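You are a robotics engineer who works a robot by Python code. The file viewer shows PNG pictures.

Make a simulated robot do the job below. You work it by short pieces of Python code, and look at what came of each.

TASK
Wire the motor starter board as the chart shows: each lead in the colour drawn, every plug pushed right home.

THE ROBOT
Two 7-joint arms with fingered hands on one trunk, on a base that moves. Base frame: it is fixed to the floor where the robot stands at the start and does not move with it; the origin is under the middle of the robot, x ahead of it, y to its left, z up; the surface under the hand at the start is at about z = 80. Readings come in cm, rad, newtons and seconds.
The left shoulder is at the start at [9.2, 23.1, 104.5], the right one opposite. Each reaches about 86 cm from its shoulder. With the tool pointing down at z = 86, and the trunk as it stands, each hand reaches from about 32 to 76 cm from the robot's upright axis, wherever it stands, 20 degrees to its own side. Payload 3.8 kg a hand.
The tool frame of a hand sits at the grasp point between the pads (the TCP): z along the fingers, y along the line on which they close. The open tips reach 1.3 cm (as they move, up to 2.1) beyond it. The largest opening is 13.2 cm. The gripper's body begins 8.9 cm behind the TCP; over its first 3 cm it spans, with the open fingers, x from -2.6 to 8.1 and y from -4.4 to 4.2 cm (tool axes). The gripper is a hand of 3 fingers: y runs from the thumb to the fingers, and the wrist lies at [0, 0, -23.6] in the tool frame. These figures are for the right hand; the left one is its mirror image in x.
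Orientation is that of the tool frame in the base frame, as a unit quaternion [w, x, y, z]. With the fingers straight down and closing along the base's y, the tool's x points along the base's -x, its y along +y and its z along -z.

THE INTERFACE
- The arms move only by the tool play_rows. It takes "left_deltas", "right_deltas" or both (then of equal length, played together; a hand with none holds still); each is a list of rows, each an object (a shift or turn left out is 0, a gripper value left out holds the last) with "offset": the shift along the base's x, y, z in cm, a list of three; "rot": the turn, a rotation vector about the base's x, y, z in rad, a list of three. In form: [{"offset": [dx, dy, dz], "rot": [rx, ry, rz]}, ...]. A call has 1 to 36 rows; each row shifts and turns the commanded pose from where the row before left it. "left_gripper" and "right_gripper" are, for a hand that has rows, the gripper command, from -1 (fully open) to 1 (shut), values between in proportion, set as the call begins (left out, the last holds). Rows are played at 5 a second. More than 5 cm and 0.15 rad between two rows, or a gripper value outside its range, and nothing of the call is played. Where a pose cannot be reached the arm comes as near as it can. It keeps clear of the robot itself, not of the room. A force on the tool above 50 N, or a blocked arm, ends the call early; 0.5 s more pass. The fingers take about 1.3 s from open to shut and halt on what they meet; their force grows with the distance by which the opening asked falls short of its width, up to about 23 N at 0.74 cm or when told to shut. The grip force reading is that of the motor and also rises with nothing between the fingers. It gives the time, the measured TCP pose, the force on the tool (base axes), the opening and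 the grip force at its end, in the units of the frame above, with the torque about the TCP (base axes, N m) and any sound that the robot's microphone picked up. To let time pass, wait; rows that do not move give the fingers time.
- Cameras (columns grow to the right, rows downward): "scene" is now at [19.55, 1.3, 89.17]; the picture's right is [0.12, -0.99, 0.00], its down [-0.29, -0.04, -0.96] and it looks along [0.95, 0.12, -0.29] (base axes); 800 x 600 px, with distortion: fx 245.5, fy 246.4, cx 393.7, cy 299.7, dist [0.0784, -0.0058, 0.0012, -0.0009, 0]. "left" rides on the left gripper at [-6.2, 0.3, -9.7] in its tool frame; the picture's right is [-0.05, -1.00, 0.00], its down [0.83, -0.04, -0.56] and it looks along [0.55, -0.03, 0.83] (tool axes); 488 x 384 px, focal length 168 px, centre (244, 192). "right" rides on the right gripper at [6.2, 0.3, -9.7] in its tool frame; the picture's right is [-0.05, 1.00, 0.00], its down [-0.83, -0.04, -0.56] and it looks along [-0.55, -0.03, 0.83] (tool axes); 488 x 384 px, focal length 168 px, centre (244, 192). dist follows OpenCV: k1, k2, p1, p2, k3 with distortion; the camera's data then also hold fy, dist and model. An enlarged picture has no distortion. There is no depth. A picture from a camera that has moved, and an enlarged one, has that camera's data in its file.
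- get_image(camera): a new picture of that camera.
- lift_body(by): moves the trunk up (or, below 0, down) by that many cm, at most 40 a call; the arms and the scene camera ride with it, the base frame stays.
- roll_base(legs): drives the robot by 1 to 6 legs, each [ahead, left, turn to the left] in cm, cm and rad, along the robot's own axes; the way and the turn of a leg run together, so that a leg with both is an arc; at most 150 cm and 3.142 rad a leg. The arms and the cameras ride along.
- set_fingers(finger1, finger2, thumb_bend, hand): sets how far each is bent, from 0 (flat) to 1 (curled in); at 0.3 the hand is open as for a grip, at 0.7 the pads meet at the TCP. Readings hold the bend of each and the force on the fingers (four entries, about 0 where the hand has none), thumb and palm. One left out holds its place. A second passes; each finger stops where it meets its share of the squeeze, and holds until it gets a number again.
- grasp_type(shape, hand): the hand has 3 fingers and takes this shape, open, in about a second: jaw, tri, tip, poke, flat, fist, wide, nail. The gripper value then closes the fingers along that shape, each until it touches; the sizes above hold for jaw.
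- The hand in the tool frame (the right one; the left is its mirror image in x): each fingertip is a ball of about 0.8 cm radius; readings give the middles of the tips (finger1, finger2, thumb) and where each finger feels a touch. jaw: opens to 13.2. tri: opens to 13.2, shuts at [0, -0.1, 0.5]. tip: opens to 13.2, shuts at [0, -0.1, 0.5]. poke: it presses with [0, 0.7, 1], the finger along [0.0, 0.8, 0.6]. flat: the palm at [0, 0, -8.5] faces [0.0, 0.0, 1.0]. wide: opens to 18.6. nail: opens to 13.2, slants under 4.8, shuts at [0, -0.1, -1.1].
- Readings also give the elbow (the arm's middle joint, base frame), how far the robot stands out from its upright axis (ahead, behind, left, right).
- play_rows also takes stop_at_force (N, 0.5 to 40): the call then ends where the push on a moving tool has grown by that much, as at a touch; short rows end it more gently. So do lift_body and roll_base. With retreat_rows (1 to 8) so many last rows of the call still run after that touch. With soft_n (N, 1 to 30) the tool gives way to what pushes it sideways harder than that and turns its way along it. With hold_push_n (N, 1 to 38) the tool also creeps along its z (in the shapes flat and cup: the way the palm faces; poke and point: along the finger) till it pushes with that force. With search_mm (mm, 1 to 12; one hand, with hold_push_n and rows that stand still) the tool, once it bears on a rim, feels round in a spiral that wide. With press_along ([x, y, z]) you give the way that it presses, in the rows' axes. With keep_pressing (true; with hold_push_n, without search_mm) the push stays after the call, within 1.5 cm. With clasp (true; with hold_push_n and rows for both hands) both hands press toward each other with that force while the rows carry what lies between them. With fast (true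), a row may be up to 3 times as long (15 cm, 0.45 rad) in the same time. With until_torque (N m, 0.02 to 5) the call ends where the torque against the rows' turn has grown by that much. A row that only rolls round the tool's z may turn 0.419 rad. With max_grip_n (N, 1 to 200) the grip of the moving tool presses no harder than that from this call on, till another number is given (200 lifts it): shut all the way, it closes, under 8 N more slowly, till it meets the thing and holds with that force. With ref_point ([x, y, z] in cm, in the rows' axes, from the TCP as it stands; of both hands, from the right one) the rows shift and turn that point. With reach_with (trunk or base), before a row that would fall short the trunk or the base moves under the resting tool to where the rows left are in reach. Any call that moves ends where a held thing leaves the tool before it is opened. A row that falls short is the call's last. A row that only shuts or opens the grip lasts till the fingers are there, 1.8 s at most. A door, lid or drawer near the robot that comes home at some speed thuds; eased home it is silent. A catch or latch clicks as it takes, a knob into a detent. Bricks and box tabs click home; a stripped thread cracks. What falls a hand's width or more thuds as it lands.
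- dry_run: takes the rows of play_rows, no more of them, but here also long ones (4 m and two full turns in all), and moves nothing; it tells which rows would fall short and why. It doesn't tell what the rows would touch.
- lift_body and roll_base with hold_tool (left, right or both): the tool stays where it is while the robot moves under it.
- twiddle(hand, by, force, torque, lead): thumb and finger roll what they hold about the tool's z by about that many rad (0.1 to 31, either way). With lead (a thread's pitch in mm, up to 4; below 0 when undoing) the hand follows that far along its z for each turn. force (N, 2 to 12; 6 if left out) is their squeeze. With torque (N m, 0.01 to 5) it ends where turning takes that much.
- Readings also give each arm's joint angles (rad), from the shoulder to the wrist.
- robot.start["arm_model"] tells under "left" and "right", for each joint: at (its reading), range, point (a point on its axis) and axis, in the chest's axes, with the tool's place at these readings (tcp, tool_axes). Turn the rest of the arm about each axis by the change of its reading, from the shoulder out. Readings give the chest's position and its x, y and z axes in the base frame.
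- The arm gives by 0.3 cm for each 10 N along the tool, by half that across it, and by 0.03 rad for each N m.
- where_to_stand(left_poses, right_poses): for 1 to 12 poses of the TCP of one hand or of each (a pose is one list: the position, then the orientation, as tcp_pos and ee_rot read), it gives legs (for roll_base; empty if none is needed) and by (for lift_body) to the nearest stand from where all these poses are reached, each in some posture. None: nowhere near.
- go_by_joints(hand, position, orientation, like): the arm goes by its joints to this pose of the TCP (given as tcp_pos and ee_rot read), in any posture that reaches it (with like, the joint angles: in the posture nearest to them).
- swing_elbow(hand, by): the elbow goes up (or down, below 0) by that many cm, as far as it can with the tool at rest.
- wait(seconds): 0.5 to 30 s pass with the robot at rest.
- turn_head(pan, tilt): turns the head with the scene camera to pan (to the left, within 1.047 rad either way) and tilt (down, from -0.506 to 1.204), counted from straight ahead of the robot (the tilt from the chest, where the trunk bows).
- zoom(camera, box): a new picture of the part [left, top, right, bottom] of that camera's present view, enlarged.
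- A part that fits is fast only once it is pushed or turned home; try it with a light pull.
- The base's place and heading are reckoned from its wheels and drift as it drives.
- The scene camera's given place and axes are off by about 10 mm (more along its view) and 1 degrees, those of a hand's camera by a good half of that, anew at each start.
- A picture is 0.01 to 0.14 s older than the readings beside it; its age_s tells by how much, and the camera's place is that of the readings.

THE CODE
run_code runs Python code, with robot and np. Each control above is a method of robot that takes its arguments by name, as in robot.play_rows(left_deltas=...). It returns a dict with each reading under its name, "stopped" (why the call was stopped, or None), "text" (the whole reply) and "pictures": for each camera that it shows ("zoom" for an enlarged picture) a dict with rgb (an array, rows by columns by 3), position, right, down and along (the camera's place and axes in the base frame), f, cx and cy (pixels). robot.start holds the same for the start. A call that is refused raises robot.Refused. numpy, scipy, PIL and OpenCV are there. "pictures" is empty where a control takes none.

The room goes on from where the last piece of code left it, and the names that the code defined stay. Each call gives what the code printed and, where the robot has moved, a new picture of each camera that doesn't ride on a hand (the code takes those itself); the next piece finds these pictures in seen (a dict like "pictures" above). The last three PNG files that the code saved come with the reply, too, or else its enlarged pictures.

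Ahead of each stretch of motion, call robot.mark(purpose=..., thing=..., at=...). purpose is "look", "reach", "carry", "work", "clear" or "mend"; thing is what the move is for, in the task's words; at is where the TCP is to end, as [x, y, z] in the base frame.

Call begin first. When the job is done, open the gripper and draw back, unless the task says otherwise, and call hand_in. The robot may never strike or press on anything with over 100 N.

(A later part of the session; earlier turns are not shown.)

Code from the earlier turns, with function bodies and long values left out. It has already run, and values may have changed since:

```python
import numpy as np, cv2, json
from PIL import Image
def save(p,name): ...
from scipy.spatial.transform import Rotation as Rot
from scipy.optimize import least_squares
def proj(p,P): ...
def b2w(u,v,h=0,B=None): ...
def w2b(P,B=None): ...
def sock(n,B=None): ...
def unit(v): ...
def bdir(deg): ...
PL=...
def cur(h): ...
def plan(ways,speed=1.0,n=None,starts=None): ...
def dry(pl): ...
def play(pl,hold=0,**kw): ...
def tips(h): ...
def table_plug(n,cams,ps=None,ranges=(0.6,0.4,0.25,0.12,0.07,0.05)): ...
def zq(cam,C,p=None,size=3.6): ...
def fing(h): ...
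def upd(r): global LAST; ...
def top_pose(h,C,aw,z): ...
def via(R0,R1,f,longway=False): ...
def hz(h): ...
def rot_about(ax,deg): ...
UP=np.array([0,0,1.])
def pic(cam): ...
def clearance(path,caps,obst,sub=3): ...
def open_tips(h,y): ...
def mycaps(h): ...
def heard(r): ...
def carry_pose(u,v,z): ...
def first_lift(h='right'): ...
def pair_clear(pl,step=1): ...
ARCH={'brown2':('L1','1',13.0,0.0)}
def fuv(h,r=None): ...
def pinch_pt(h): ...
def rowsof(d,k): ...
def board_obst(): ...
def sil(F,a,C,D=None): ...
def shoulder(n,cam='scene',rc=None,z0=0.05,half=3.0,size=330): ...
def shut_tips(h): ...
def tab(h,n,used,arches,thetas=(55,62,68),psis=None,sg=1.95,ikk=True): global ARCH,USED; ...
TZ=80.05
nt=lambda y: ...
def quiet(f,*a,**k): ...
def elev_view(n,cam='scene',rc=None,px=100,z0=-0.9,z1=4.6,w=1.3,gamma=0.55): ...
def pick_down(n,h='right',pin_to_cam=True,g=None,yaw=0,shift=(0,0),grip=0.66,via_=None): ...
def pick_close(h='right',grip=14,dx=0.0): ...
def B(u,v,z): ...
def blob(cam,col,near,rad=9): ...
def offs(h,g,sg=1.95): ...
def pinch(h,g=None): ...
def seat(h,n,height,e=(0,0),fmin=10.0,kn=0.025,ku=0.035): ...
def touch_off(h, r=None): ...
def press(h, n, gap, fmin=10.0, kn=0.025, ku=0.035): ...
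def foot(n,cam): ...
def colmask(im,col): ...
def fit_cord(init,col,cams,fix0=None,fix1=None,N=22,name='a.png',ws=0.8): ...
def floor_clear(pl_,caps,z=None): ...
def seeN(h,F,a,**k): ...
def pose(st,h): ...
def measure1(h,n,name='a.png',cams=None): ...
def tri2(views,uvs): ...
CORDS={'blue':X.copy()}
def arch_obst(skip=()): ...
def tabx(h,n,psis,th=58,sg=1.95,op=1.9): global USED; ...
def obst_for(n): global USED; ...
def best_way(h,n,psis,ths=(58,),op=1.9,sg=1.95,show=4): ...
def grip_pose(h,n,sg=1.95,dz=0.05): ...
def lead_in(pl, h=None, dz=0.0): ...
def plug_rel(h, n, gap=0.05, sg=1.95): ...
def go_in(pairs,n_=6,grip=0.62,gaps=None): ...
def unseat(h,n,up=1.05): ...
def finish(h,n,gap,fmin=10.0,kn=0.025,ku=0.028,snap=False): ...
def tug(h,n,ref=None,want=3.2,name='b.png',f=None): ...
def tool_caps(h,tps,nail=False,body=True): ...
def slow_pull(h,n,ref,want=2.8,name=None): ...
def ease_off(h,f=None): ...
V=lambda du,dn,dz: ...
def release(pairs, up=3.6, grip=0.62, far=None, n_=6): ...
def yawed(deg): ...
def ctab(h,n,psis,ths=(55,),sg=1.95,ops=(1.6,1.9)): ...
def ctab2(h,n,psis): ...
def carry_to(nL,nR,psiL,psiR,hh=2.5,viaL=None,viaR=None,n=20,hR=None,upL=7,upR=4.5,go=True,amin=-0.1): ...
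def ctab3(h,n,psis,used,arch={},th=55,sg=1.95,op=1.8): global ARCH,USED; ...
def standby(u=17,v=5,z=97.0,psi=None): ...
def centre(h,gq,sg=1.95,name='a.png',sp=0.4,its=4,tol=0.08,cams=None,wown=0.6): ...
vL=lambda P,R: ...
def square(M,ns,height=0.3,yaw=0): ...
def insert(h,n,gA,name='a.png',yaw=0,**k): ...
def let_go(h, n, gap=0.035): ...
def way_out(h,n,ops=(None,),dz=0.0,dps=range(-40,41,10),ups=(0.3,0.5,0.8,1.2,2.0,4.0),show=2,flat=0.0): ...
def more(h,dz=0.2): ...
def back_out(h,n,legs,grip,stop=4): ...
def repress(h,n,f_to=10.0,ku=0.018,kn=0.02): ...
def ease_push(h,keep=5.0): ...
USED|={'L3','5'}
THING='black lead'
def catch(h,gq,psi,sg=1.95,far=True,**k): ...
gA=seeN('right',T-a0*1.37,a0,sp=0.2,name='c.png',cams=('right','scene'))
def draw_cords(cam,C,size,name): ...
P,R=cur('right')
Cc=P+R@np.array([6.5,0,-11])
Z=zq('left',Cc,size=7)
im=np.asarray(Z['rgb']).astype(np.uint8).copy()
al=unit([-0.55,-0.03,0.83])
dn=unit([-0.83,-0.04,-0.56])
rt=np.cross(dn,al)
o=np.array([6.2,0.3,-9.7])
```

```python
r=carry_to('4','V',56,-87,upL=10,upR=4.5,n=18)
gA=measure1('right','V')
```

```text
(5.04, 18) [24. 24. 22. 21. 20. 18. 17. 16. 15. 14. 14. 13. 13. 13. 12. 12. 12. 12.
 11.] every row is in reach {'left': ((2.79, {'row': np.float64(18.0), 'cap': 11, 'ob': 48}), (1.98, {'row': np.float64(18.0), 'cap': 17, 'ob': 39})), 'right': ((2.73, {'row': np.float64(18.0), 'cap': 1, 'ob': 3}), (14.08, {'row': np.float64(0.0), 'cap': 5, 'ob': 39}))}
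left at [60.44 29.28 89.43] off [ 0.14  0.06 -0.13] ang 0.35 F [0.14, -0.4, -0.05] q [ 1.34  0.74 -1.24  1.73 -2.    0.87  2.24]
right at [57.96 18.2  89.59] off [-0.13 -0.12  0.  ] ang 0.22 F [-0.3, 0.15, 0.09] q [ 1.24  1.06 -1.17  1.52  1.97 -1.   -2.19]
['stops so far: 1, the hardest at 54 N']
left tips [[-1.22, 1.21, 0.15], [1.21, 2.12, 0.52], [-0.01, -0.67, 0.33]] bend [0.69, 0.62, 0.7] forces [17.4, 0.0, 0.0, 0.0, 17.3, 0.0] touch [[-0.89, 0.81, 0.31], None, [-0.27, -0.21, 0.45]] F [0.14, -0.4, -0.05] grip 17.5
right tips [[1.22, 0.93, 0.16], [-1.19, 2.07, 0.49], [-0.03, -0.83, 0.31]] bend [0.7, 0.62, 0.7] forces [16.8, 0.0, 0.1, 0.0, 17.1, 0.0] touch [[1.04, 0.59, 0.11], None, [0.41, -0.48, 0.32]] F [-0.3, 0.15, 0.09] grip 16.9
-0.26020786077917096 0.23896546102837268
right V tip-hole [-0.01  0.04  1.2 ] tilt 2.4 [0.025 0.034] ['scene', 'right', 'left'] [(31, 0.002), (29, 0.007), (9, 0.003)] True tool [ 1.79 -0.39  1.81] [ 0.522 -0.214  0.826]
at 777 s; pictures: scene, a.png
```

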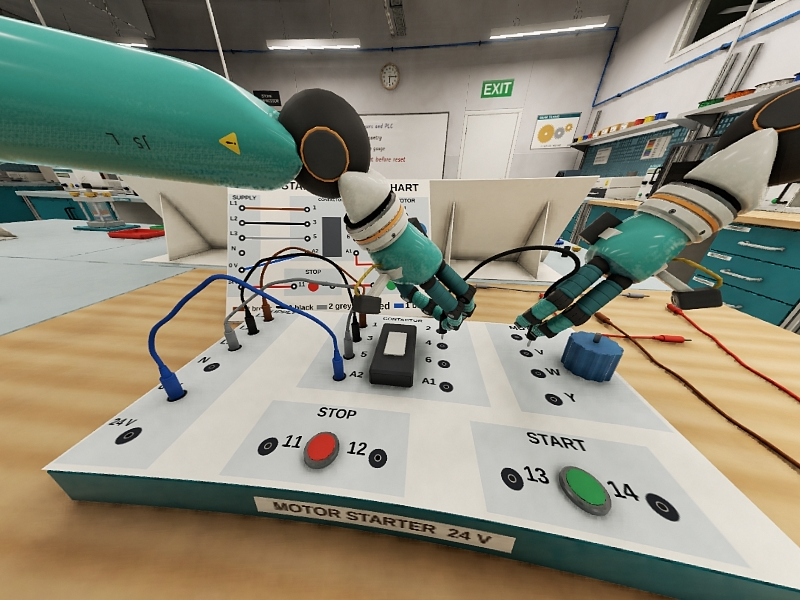

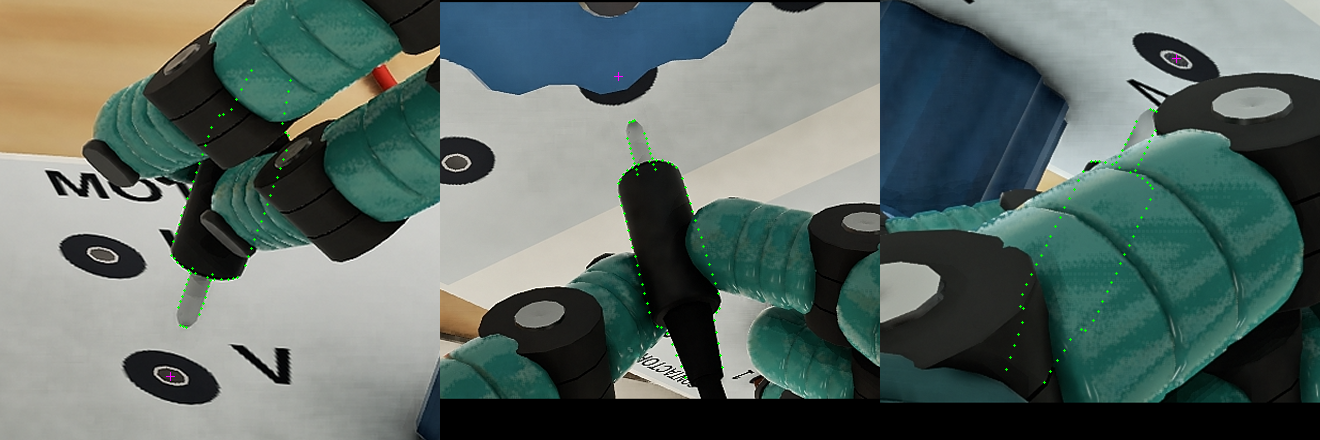

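```python
ok,g2=insert('right','V',gA,ku=0.018,kn=0.02,fmin=9.0); print(ok); fing('right')
Image.fromarray(np.hstack([elev_view('V',c) for c in ('scene','right')])).save('b.png')
```

```text
right V tip-hole [-0.01 -0.04  0.45] tilt 0.4 [0.003 0.007] ['scene', 'right', 'left'] [(29, 0.005), (24, 0.006), (18, 0.003)] True tool [ 1.79 -0.39  1.8 ] [ 0.519 -0.214  0.828]
right V entry pinch moved [-0.13 -0.13] gap~ 0.5 F [1.2 0.3 5.2] None [] [17.5, 16.5] off 0.24
right V push pinch moved [0.03 0.09] gap~ -0.16 F [1.3 0.4 8.5] None ['heard: snap'] [18.2, 17.2] off 0.1
right V more pinch moved [-0.25  0.11] gap~ -0.53 F [ 3.1 -2.   9.6] None [] [12.0, 6.9] off -0.13
True
right tips [[1.19, 0.53, -0.01], [-1.19, 2.07, 0.49], [0.06, -1.38, 0.59]] bend [0.72, 0.62, 0.69] forces [12.0, 0.1, 0.1, 0.1, 6.9, 0.0] touch [[0.98, 0.23, 0.14], None, [0.4, -0.8, 0.52]] F [-3.07, 2.09, 9.62] grip 9.4
at 784 s; pictures: scene, a.png, b.png
```

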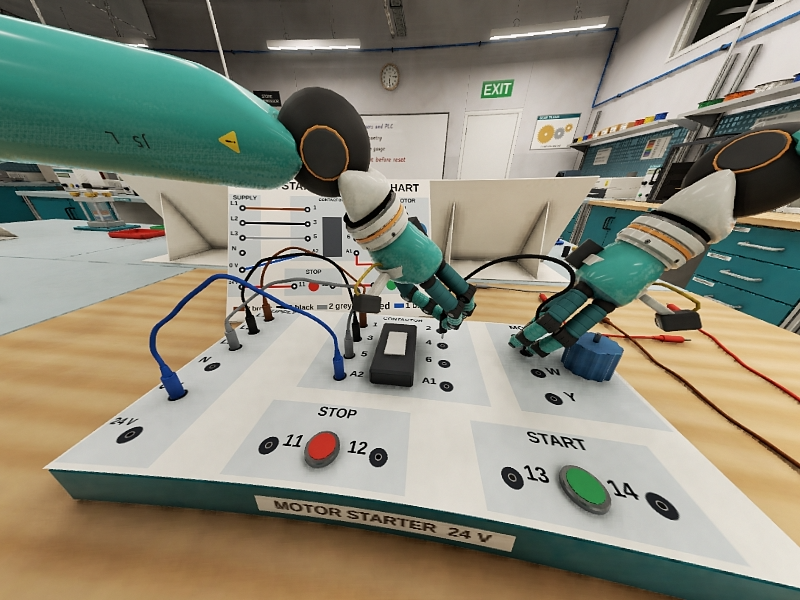

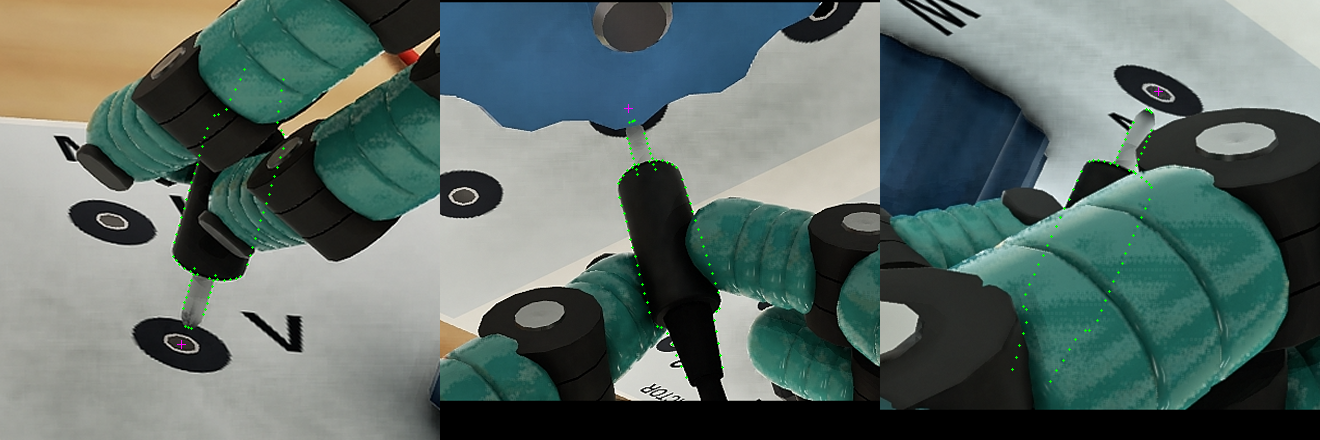

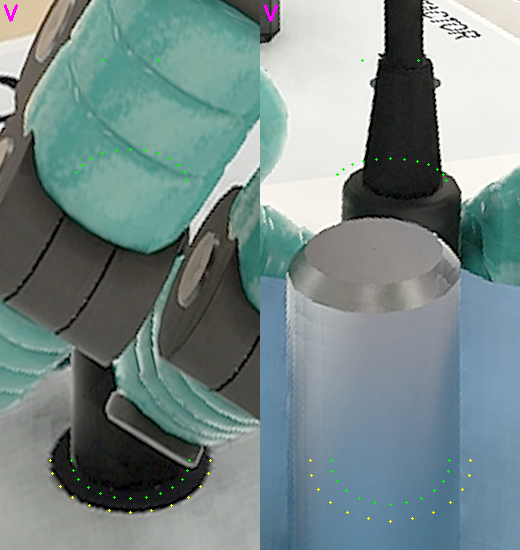

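```python
wo=way_out('right','V',ops=(2.7,),dz=0.0,flat=0.05,show=3)
d=wo[2.7]; P,R=cur('right'); legs=[d*3.0,unit(bdir(-90)+UP*1.3)*4.0,unit(bdir(-90)+UP*0.3)*6]
path=(np.array([P+sum(legs[:k],np.zeros(3)) for k in range(4)]),Rot.from_matrix([R]*4)); c=clearance(path,tool_caps('right',open_tips('right',2.7)),obst_for('V')[0],5); print(c)
if c[0]>0.2:
    ease_push('right',6.0); ok=back_out('right','V',legs,0.42)
    save(pic('right'),'c.png')
    gL=measure1('left','4')
    Image.fromarray(np.hstack([elev_view('V',c) for c in ('scene','right','left')])).save('b.png')
```

```text
right V op 2.7 psi -78 (0.8, (0.9, 19.88, 1.27))
right V op 2.7 psi -78 (1.2, (1.77, 19.8, 1.27))
right V op 2.7 psi -68 (0.8, (0.75, 19.86, 1.17))
(1.22, {'row': np.float64(1.4), 'cap': 0, 'ob': 3})
eased [-0.1 -1.7  3.6]
back out: stopped in row 1 (right hand): the force on the tool changed by as much as was asked; the commanded pose now lies on the row's line, as far along as the tool got [] [ 0.1 -0.3  0.3]
right tips [[1.2, 2.68, 0.54], [-1.18, 2.82, 0.46], [-0.01, -3.32, 0.38]] bend [0.58, 0.58, 0.56] forces [0.0, 0.0, 0.0, 0.0, 4.6, 0.1] touch [None, None, [0.53, -3.62, 1.44]] F [-1.1, -1.6, 5.0] grip 0.0
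left 4 tip-hole [0.27 0.01 1.1 ] tilt 5.9 [ 0.097 -0.034] ['scene', 'left', 'right'] [(28, 0.009), (15, 0.029), (27, 0.009)] True tool [-1.62 -0.3   1.89] [-0.488 -0.246  0.837]
at 787 s; pictures: scene, c.png, a.png, b.png
```

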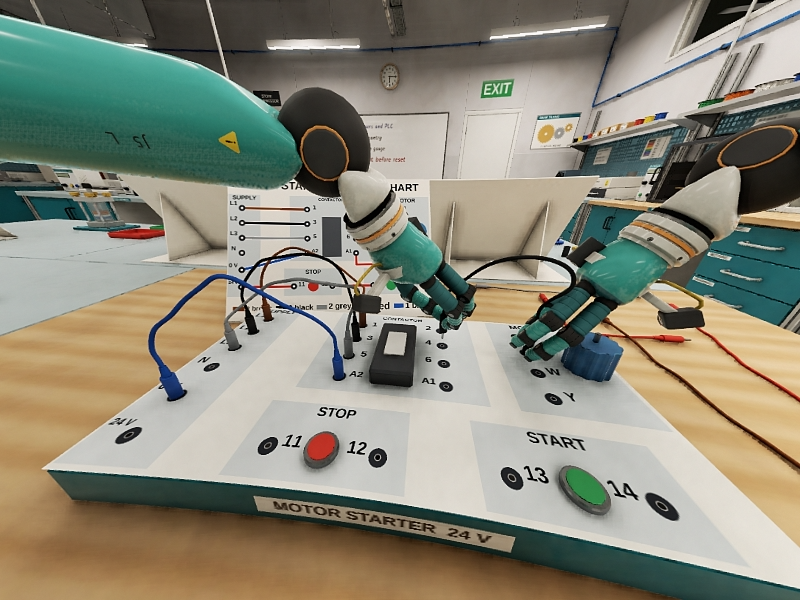

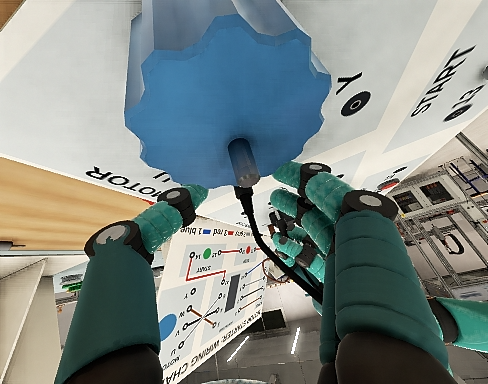

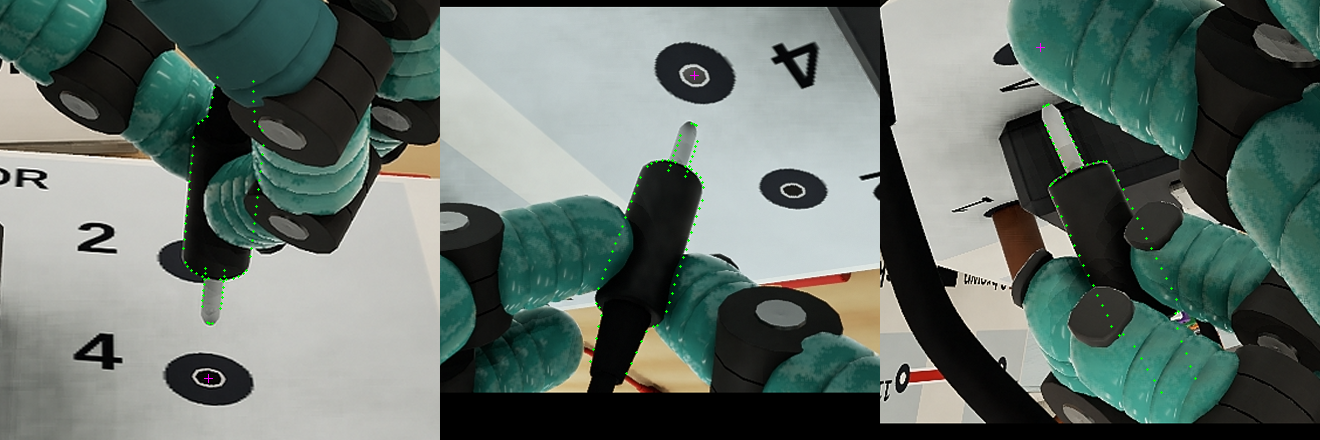

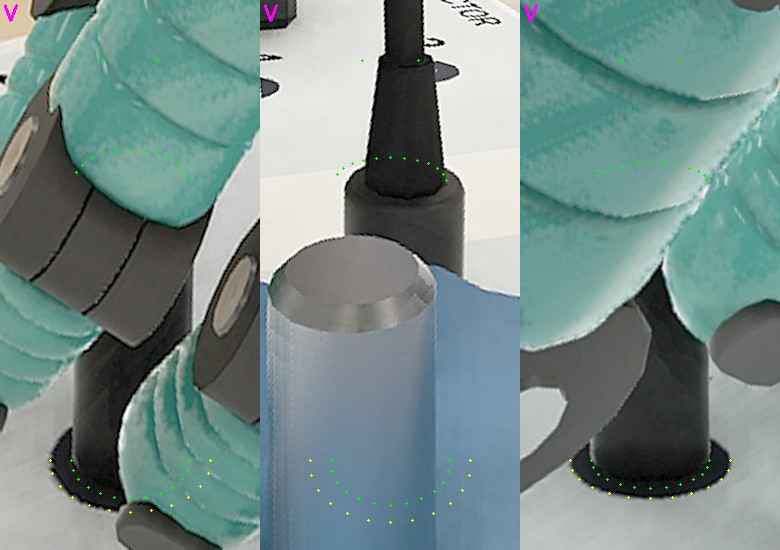

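```python
def rows_stop(h,legs,grip=None,stop=4,step=1.5):
    rows=[]
    for d in legs: rows+=rowsof(d,max(1,int(round(np.linalg.norm(d)/step))))
    P=cur(h)[0]; k={h+'_gripper':grip} if grip is not None else {}
    r=upd(robot.play_rows(**{h+'_deltas':rows},**k,stop_at_force=stop)); pic(h); print(h,'moved',(cur(h)[0]-P).round(1),(r['stopped'] or '')[:40],heard(r),r[h+'_ft_force'],r.get(h+'_touch')); return not r['stopped']
ok=rows_stop('right',[UP*0.8,UP*1.6+bdir(-75)*1.2],stop=6)
if ok: ok=rows_stop('right',[UP*2.5+bdir(-70)*2.5,UP*1.5+bdir(-85)*6.5],grip=-0.1)
save(pic('right'),'c.png')
gL=measure1('left','4')
Image.fromarray(np.hstack([elev_view('V',c) for c in ('scene','right','left')])).save('b.png')
```

```text
right moved [-0.5 -0.9  2.2]  [] [-0.3, 0.3, -0.4] None
right moved [-3.  -8.5  4.1]  [] [0.2, -0.4, -0.1] None
left 4 tip-hole [0.19 0.03 1.14] tilt 4.7 [ 0.075 -0.034] ['scene', 'left', 'right'] [(28, 0.008), (29, 0.002), (25, 0.01)] True tool [-1.64 -0.25  1.83] [-0.502 -0.23   0.834]
at 793 s; pictures: scene, c.png, a.png, b.png
```

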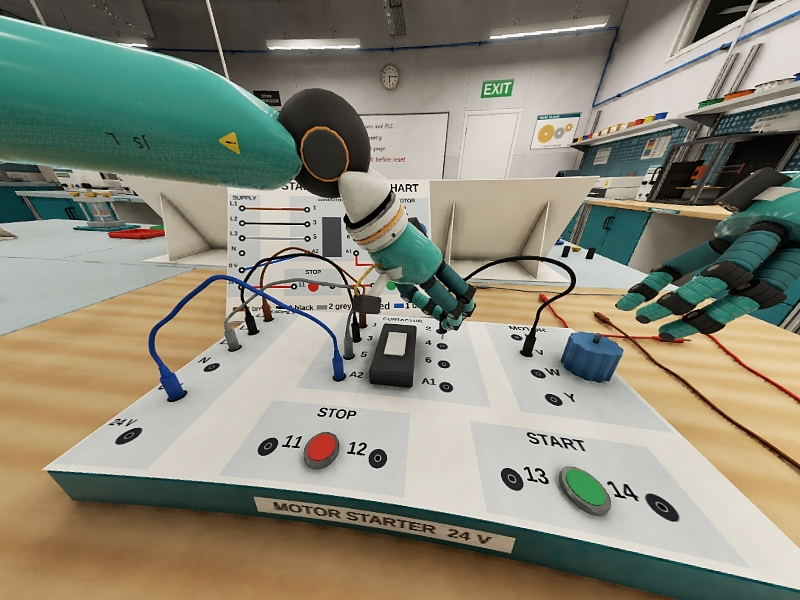

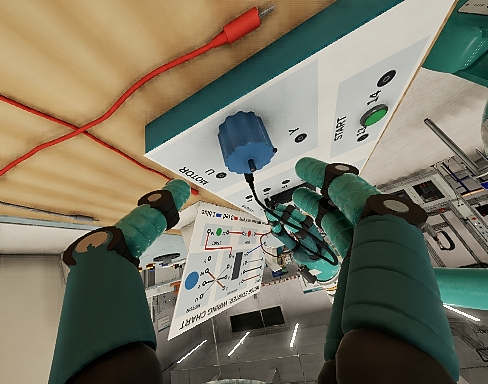

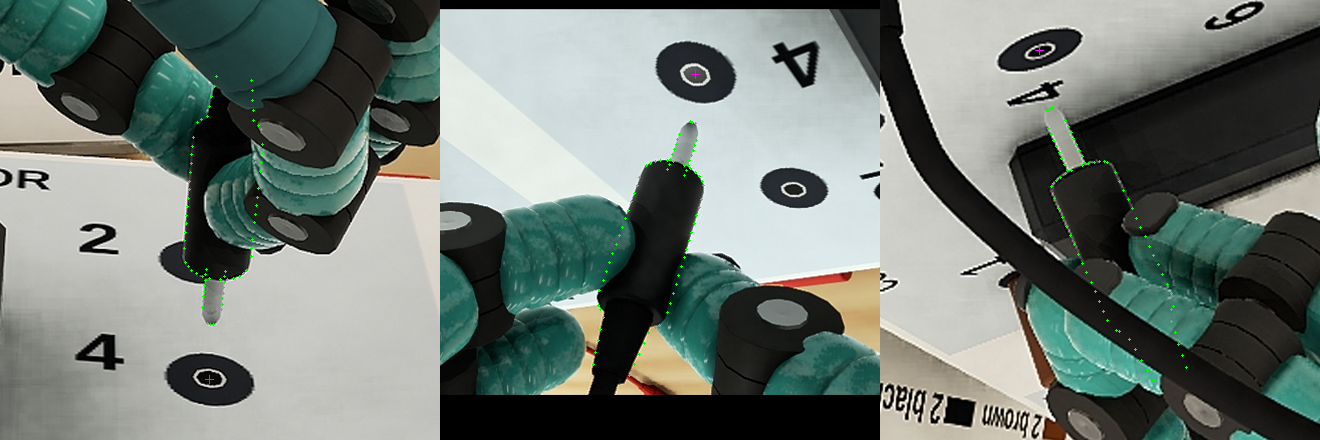

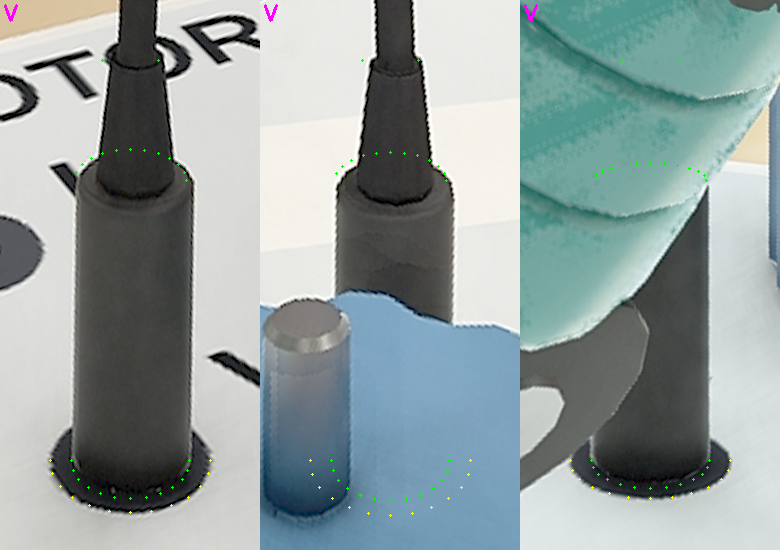

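```python
USED.add('V')
ok,g2=insert('left','4',gL,ku=0.018,kn=0.02,fmin=7.8); print(ok); fing('left')
Image.fromarray(np.hstack([elev_view('4',c) for c in ('scene','left','right')])).save('b.png')
```

```text
left 4 tip-hole [ 0.06 -0.05  0.3 ] tilt 0.2 [-0.001  0.003] ['scene', 'left', 'right'] [(26, 0.006), (29, 0.004), (26, 0.011)] True tool [-1.64 -0.24  1.84] [-0.502 -0.231  0.833]
left 4 entry pinch moved [0.06 0.22] gap~ 0.39 F [-0.5 -0.   4.8] None [] [17.9, 18.7] off 0.08
left 4 push pinch moved [0.05 0.09] gap~ -0.06 F [ 0.3 -0.9  8.3] None ['heard: snap'] [18.4, 18.5] off -0.01
True
left tips [[-1.22, 1.4, 0.28], [1.21, 2.12, 0.52], [0.04, -0.62, 0.27]] bend [0.68, 0.62, 0.71] forces [18.4, 0.0, 0.0, 0.0, 18.5, 0.0] touch [[-0.93, 0.88, 0.29], None, [-0.28, -0.05, 0.29]] F [-0.2, -0.91, 8.3] grip 18.0
at 799 s; pictures: scene, a.png, b.png
```

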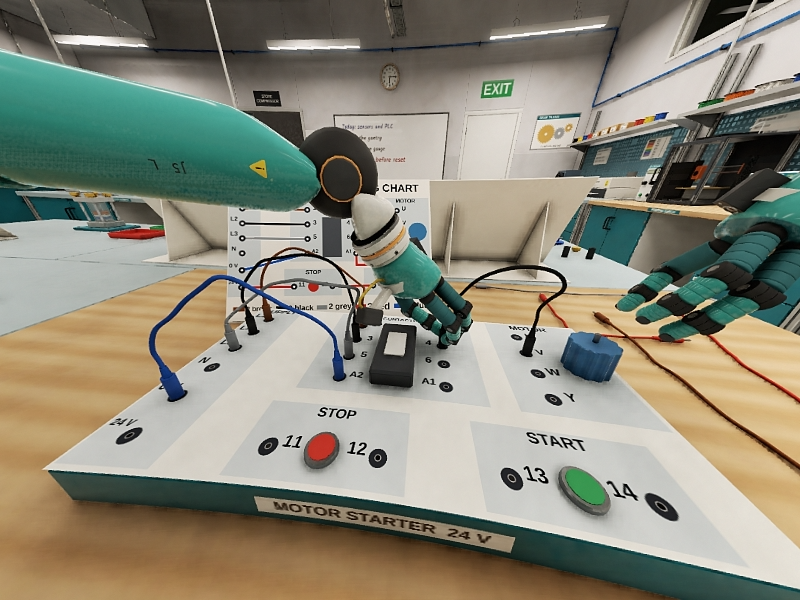

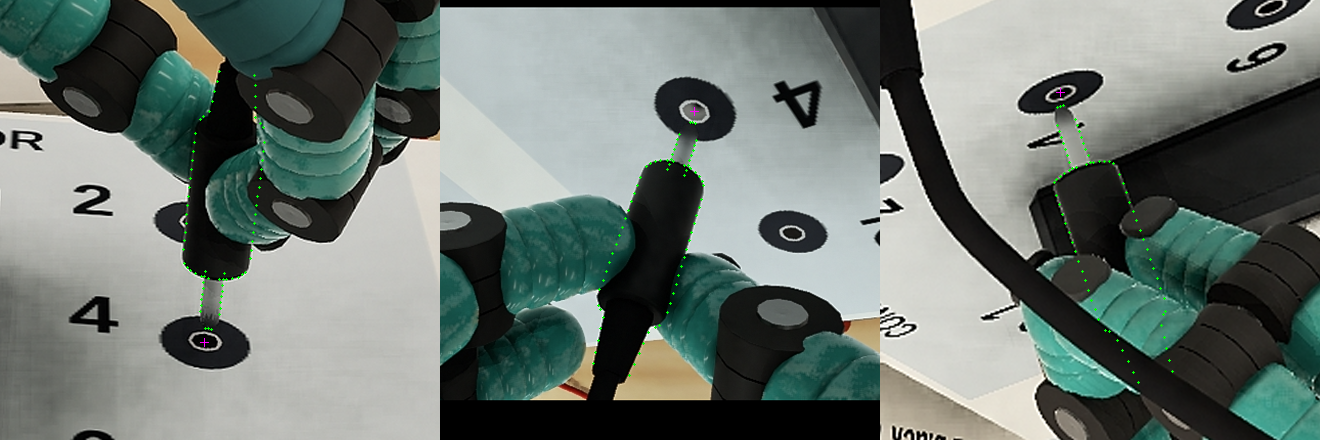

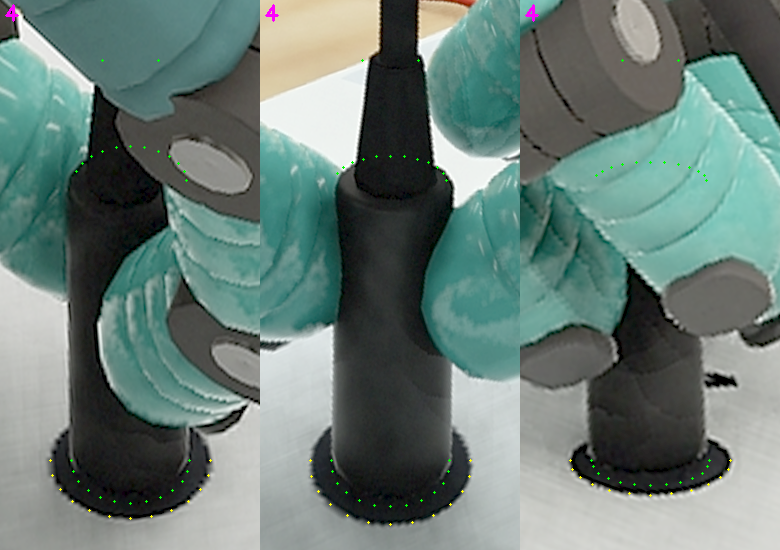

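```python
im0=elev_view('4','left',gamma=0.4); more('left',0.17); fing('left')
Image.fromarray(np.hstack([im0]+[elev_view('4',c,gamma=0.4) for c in ('left','scene','right')])).save('b.png')
```

```text
more [ 0.3 -0.6  9.2] [] None
left tips [[-1.22, 1.4, 0.28], [1.21, 2.12, 0.52], [0.04, -0.62, 0.27]] bend [0.68, 0.62, 0.71] forces [18.4, 0.0, 0.0, 0.0, 18.5, 0.0] touch [[-0.86, 0.86, 0.32], None, [-0.26, -0.09, 0.28]] F [-0.21, -0.59, 9.18] grip 18.4
at 800 s; pictures: scene, b.png
```

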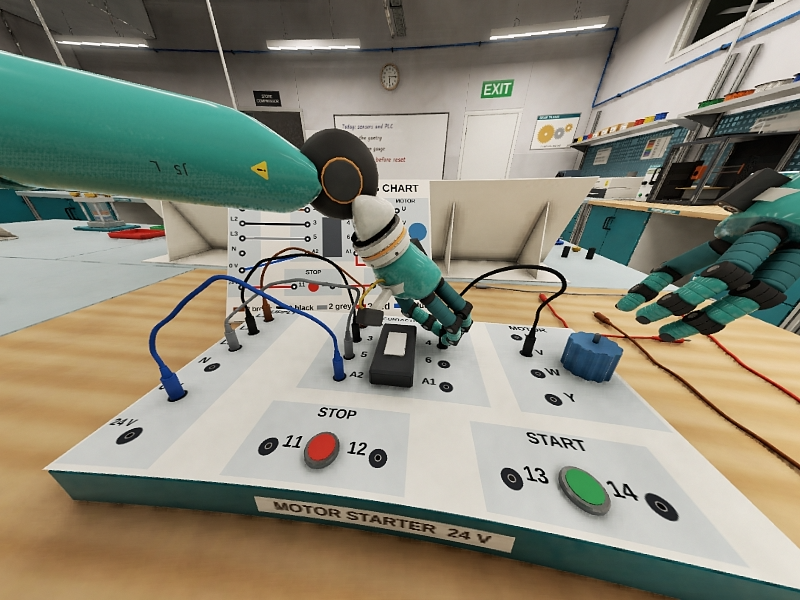

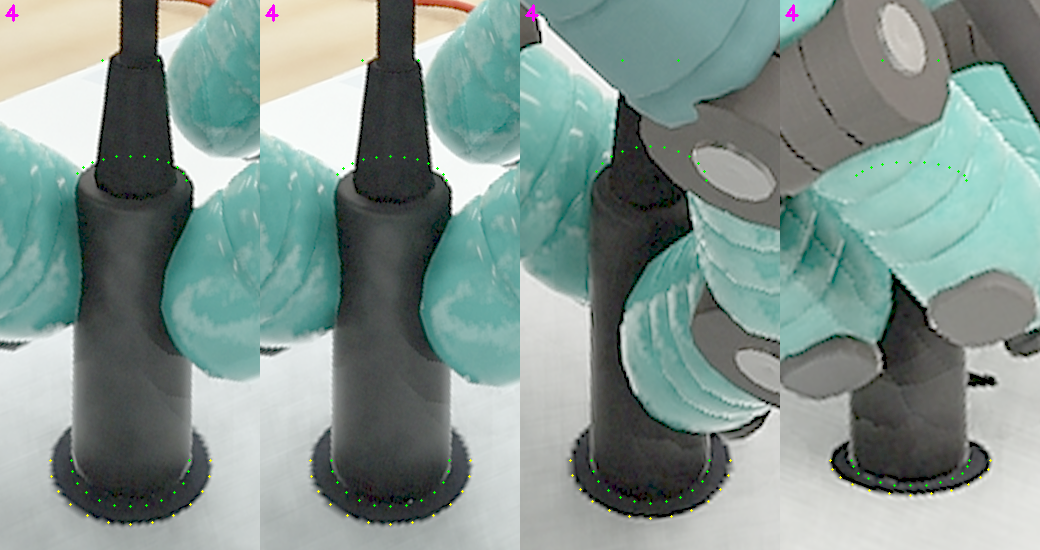

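```python
def open_side(h,n,f1=0.56,f2=0.53,dth=0.03):
    T=np.array(LAST[h+'_fingertips']); th=min(0.70+(T[2,1]+0.85)/17,0.72)-dth
    r=upd(robot.set_fingers(finger1=f1,finger2=f2,thumb_bend=float(th),hand=h)); pic(h); fing(h); USED.add(n)
robot.mark(purpose='clear',thing=THING,at=[float(x) for x in cur('left')[0]+bdir(40)*6+[0,0,8]])
ease_push('left',4.5); open_side('left','4'); wo=way_out('left','4',flat=0.03,show=3)
save(pic('left'),'a.png'); save(pic('right'),'b.png')
```

```text
eased [-0.4  0.1  5.4]
left tips [[-1.24, 3.05, 0.41], [1.19, 3.59, 0.56], [0.01, -1.18, 0.38]] bend [0.56, 0.53, 0.68] forces [0.0, 0.0, 0.0, 0.0, 0.1, 0.0] touch None F [0.21, -0.1, 1.57] grip 0.1
left 4 op None psi 41 (4.0, (0.2, 1.39, 0.13))
left 4 op None psi 31 (4.0, (0.22, 1.46, 0.09))
left 4 op None psi 41 (2.0, (0.13, 1.48, 0.09))
at 801 s; pictures: scene, a.png, b.png
```

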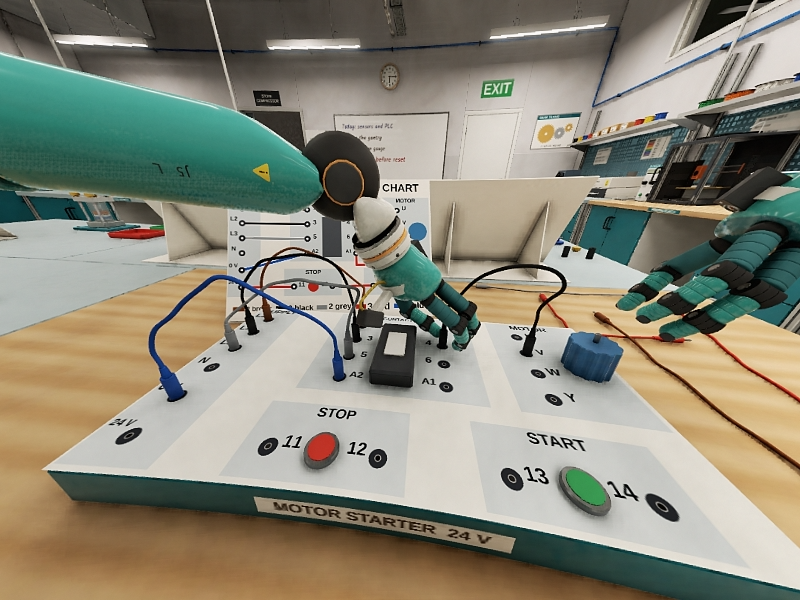

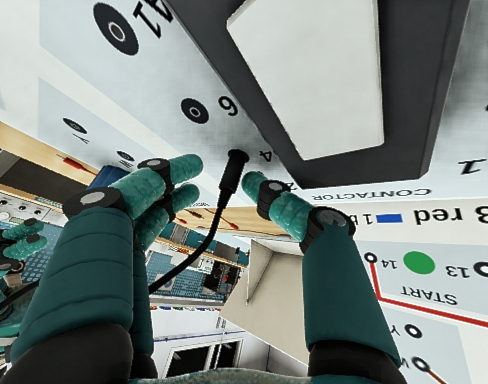

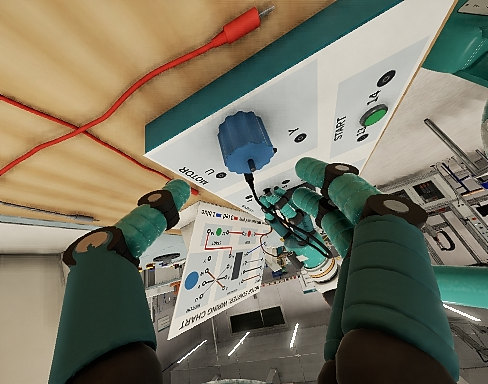

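```python
def chk(h,legs,n=None,caps=None):
    P,R=cur(h); path=(np.array([P+sum(legs[:k],np.zeros(3)) for k in range(len(legs)+1)]),Rot.from_matrix([R]*(len(legs)+1))); cp=caps or mycaps(h)
    O,AO=obst_for(n); print(clearance(path,cp,O,5),clearance(path,cp,AO,5),clearance(path,cp,[(sock(n)+[0,0,0.6],sock(n)+[0,0,2.2],0.59),(sock(n),sock(n)+[0,0,6],0.3)],5)[0])
legs=[UP*1.6+bdir(55)*0.7,UP*2.0+bdir(35)*2.2,UP*3.0+bdir(15)*4.5]; chk('left',legs,'4')
ok=rows_stop('left',legs)
save(pic('left'),'a.png')
Image.fromarray(np.hstack([elev_view(n,c,gamma=0.4) for n,c in (('4','scene'),('4','left'),('4','right'),('V','scene'),('V','left'))])).save('b.png')
```

```text
(-0.01, {'row': np.float64(0.0), 'cap': 11, 'ob': 50}) (1.29, {'row': np.float64(1.0), 'cap': 17, 'ob': 39}) 0.19
left moved [-5.7  4.1  6.7]  [] [0.4, 0.2, -0.1] None
at 806 s; pictures: scene, a.png, b.png
```

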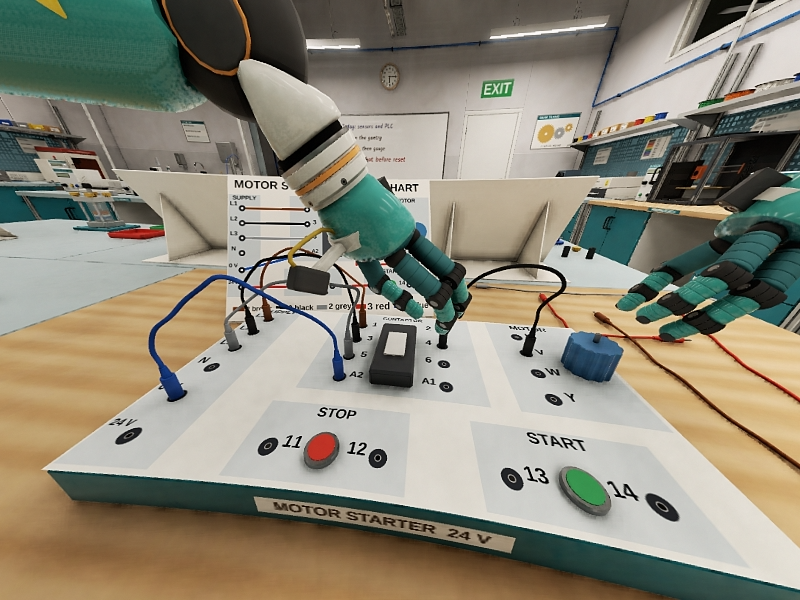

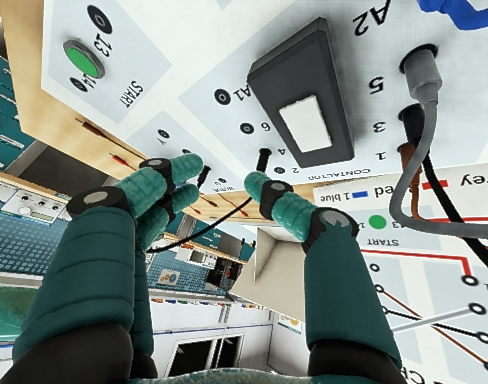

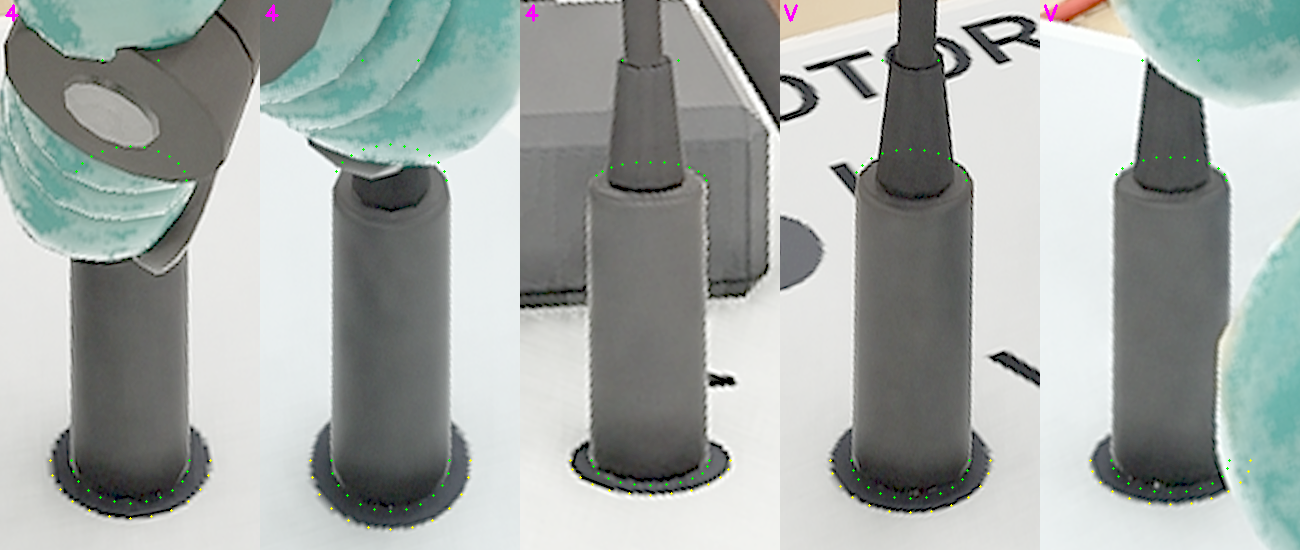

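```python
ZZ=[zq(c,B(8,15,92),size=11) for c in ('scene','right','left')]
for Z,nm in zip(ZZ,'abc'): save(Z,nm+'.png')
```

```text
at 806 s; pictures: a.png, b.png, c.png
```

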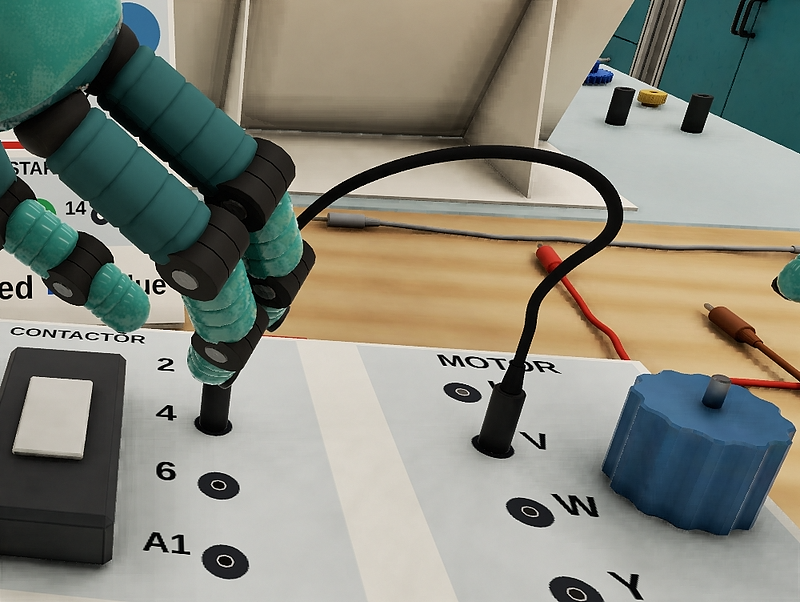

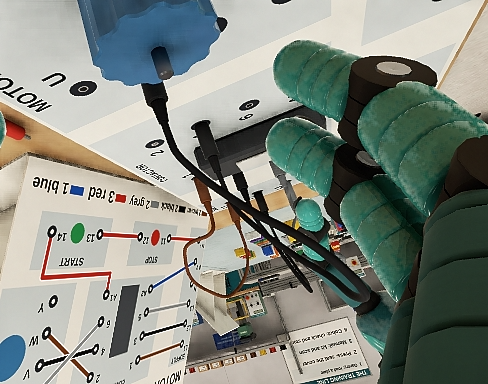

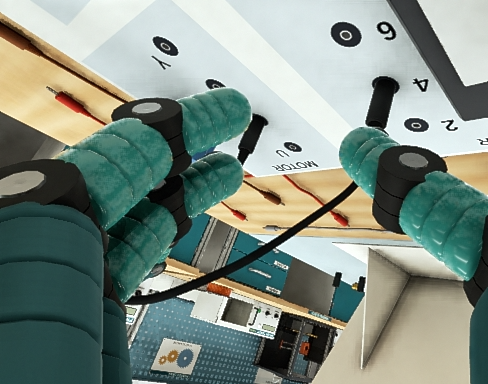

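```python
def fit_arch(n1,n2,views,picks,lean=0.0,N=17,H=11):
    A,B_=sock(n1)+UP*4,sock(n2)+UP*4; t=np.linspace(0,np.pi,N); X=np.array([(A+B_)/2+(A-B_)/2*np.cos(x)+(UP*H*np.cos(lean)+bdir(0)*H*np.sin(lean))*np.sin(x) for x in t])
    def res(x):
        Y=np.vstack([A,x.reshape(-1,3),B_]); out=[]
        for p,pk in zip(views,picks):
            if not pk: continue
            uv=proj(p,Y); Q=np.array(pk,float); a,b=uv[:-1],uv[1:]; ab=b-a; s=np.clip(((Q[:,None]-a)*ab).sum(2)/(ab*ab).sum(1),0,1); D=np.linalg.norm(Q[:,None]-(a+s[...,None]*ab),axis=2).min(1)
            out.append(D/(p['f']/np.linalg.norm(Y.mean(0)-p['position']))/0.15)
        L=np.linalg.norm(np.diff(Y,axis=0),axis=1); out+=[(L-29/(N-1))/0.1,np.diff(np.vstack([A-UP*1.8,Y,B_-UP*1.8]),2,axis=0).ravel()/0.5]
        return np.concatenate(out)
    f=least_squares(res,X[1:-1].ravel(),max_nfev=60); Y=np.vstack([A,f.x.reshape(-1,3),B_]); print('cost',round(f.cost,1)); print(np.array([w2b(y) for y in Y]).round(1).tolist()); return Y
pk=[[(310,213),(360,180),(420,160),(490,152),(560,162),(605,190),(614,220),(585,255),(545,287),(527,335)],
    [(165,128),(180,158),(215,188),(260,215),(310,243),(345,275),(366,300),(340,290),(290,250),(245,215),(222,185)],
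    [(350,190),(310,220),(260,252),(210,278),(160,297),(135,300)]]
CORDS['black1']=fit_arch('4','V',ZZ,pk,lean=0.5)
```

```text
cost 11.8
[[14.5, 17.0, 4.0], [14.4, 16.8, 5.8], [14.2, 16.2, 7.5], [13.6, 15.3, 9.0], [12.9, 14.4, 10.4], [12.0, 13.5, 11.8], [10.8, 12.8, 13.1], [9.4, 12.0, 14.0], [7.7, 11.4, 14.4], [5.9, 11.4, 14.1], [4.4, 11.9, 13.1], [3.5, 12.6, 11.7], [3.3, 13.7, 10.3], [3.3, 15.0, 9.0], [3.3, 16.1, 7.5], [3.0, 16.8, 5.8], [3.0, 17.0, 4.0]]
at 806 s; pictures: none, as the robot has not moved
```

```python
THING='brown lead'; USED|={'4','V'}
def go_hover(n,viaR,viaL,sb,yaw=0,off=(0,0),z=6.0,go=True,cmin=0.8):
    c,a=PL[n]; aw=rot_about(UP,yaw)@np.r_[a,0]; Pg,Rg=top_pose('right',c,aw,0); Ph=np.r_[c[0]+off[0],c[1]+off[1],TZ+z]
    P0,R0=cur('right'); Pl0,Rl0=cur('left'); Ps,Rs=sb
    pl=plan({'right':[(p_,via(R0,Rg,f)) for p_,f in viaR]+[(Ph,Rg)],'left':[(p_,via(Rl0,Rs,f)) for p_,f in viaL]+[(Ps,Rs)]})
    t=dry(pl); cl=[(clearance(pl[h],mycaps(h),board_obst())[0],clearance(pl[h],mycaps(h),arch_obst())[0]) for h in pl]; print(w2b(P0).round(1),w2b(Pl0).round(1),len(pl['right'][0]),t,pair_clear(pl),cl)
    if not go: return pl
    assert 'every row' in t and np.min(cl)>cmin
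    robot.mark(purpose='reach',thing=THING+': its plug on the bench',at=[float(x) for x in Ph])
    r=play(pl,left_gripper=0.6,right_gripper=-0.6); assert not r['stopped']
    r=upd(robot.grasp_type(shape='nail',hand='right'))
    g=table_plug(n,['right'],ranges=(0.8,0.6,0.4,0.25,0.12,0.07,0.05)); save(pic('right'),'a.png'); print(w2b(g['F']-1.4*g['a'])); return g
g=go_hover('brown1',[(B(-13,9,92),0.5)],[(B(20,6,98),0.5)],standby(17,3.5),z=6.5)
```

```text
[-6.7 15.5  8.4] [17.5 11.2  8.7] 13 every row is in reach (16.29, 0) [(4.34, 6.64), (4.95, 1.77)]
right at [39.1  -0.55 86.59] off [-0.12  0.07  0.04] ang 0.56 F [0.6, 0.2, -0.1] q [ 1.21  1.57 -1.36  2.08  1.5  -1.18 -0.76]
left at [ 44.52  40.57 101.99] off [-0.24  0.02 -0.04] ang 0.35 F [0.5, -0.4, 0.6] q [ 1.38  1.24 -1.03  2.39 -1.58  0.99  2.16]
['stops so far: 1, the hardest at 54 N']
brown1 F [37.87 -0.22 80.76] a [-0.98   0.192  0.053] [69] 0.36
[-18.75456559   2.39714897  -3.81145922]
at 809 s; pictures: scene, fit.png, a.png
```

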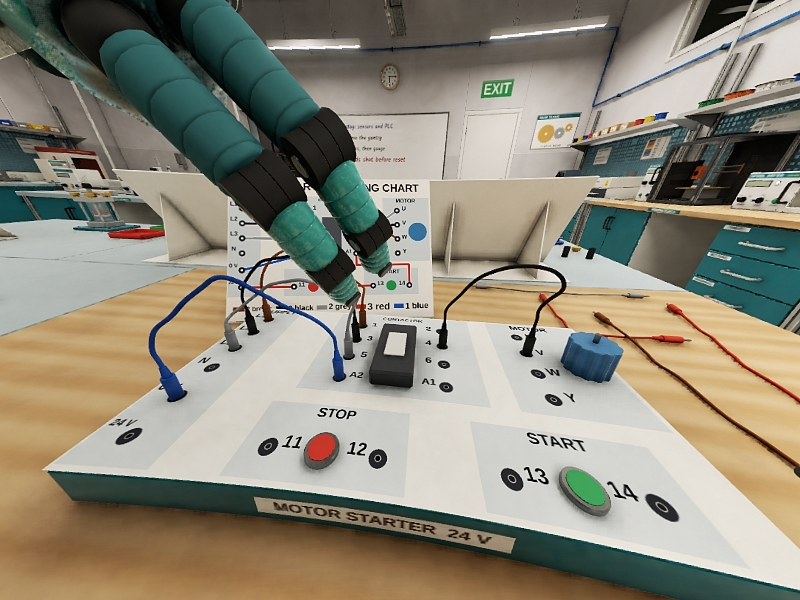

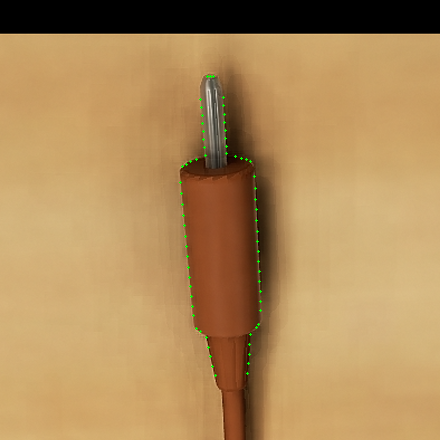

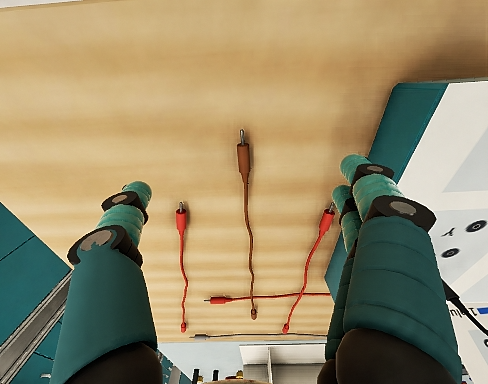

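```python
g=pick_down('brown1',g=g)
P,R=cur('right'); e=R.T@(g['F']-1.4*g['a']-P)
if abs(e[0])<0.45 and abs(e[1])<0.55 and (tips('right')[:,2]-TZ).max()<1.2:
    pick_close(dx=float(e[0]))
    P1,R1=carry_pose(12.5,0,126); robot.mark(purpose='carry',thing='brown lead: lift it off the bench',at=[float(x) for x in P1])
    ok=first_lift(); print(ok); Image.fromarray(hz('right')).save('b.png')
    P0,R0=cur('right')
    pl=plan({'right':[(B(-19,7,92),via(R0,R1,0.15)),(B(-19,12,104),via(R0,R1,0.45)),(B(-17.5,11,116),via(R0,R1,0.8)),(B(-10,3,124),R1),(B(2,-1,126.5),R1),(P1,R1)]},n=30); t=dry(pl); print(t)
```

```text
right at [39.18 -0.34 80.76] off [-0.08  0.07 -0.17] ang 0.62 F [-0.3, -0.2, 0.3] q [ 1.16  1.48 -1.45  2.    1.42 -1.07 -0.73]
['stops so far: 1, the hardest at 54 N']
brown1 F [37.94 -0.24 80.75] a [-0.98   0.193  0.05 ] [69] 0.41
corr [ 0.06 -0.06 -1.3 ] plug z 0.63 [[1.15, 1.88, -1.12], [-1.19, 1.9, -1.06], [-0.01, -2.47, -1.16]]
STOPPED stopped in row 6 (right hand): the force on the tool changed by as much as was asked; the commanded pose now lies on the row's line, as far along as the tool got
right at [39.15 -0.4  79.71] off [-0.17  0.03  0.5 ] ang 0.38 F [0.2, -0.2, 0.6] q [ 1.14  1.46 -1.45  1.98  1.39 -1.06 -0.74]
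['stops so far: 1, the hardest at 54 N', "stopped in row 6 (right hand): the force on the tool changed by as much as was asked; the commanded pose now lies on the row's line, as far along as the tool got"]
right tips [[1.15, 1.88, -1.12], [-1.19, 1.9, -1.06], [-0.02, -2.0, -1.18]] bend [0.69, 0.69, 0.52] forces [0.0, 0.0, 0.1, 0.1, 0.5, 0.0] touch [None, None, [0.1, -2.01, -0.32]] F [0.2, -0.2, 0.6] grip 0.1
tips over bench [0.94 0.88 1.01]
plug centre in tool [ 0.06 -0.11 -0.8 ]
None 0.73
right tips [[1.11, 1.15, -1.09], [-1.15, 1.1, -1.14], [0.02, -1.3, -1.29]] bend [0.73, 0.73, 0.9] forces [5.7, 5.7, 0.0, 0.1, 11.1, 0.0] touch [[1.19, 0.48, -1.02], [-1.25, 0.52, -1.01], [-0.03, -0.68, -1.06]] F [-0.17, 0.07, 2.57] grip 13.8
None
right tips [[1.19, 1.02, -1.1], [-1.15, 1.05, -1.08], [-0.02, -1.24, -1.19]] bend [0.74, 0.74, 0.89] forces [5.1, 5.0, 0.0, 0.1, 10.2, 0.1] touch [[1.23, 0.53, -0.98], [-1.17, 0.53, -1.01], [0.11, -0.75, -0.99]] F [0.3, 0.6, -0.5] grip 14.2
touch offsets [0.12, 0.07, 0.2]
True
every row is in reach
at 817 s; pictures: scene, fit.png, a.png, b.png
```

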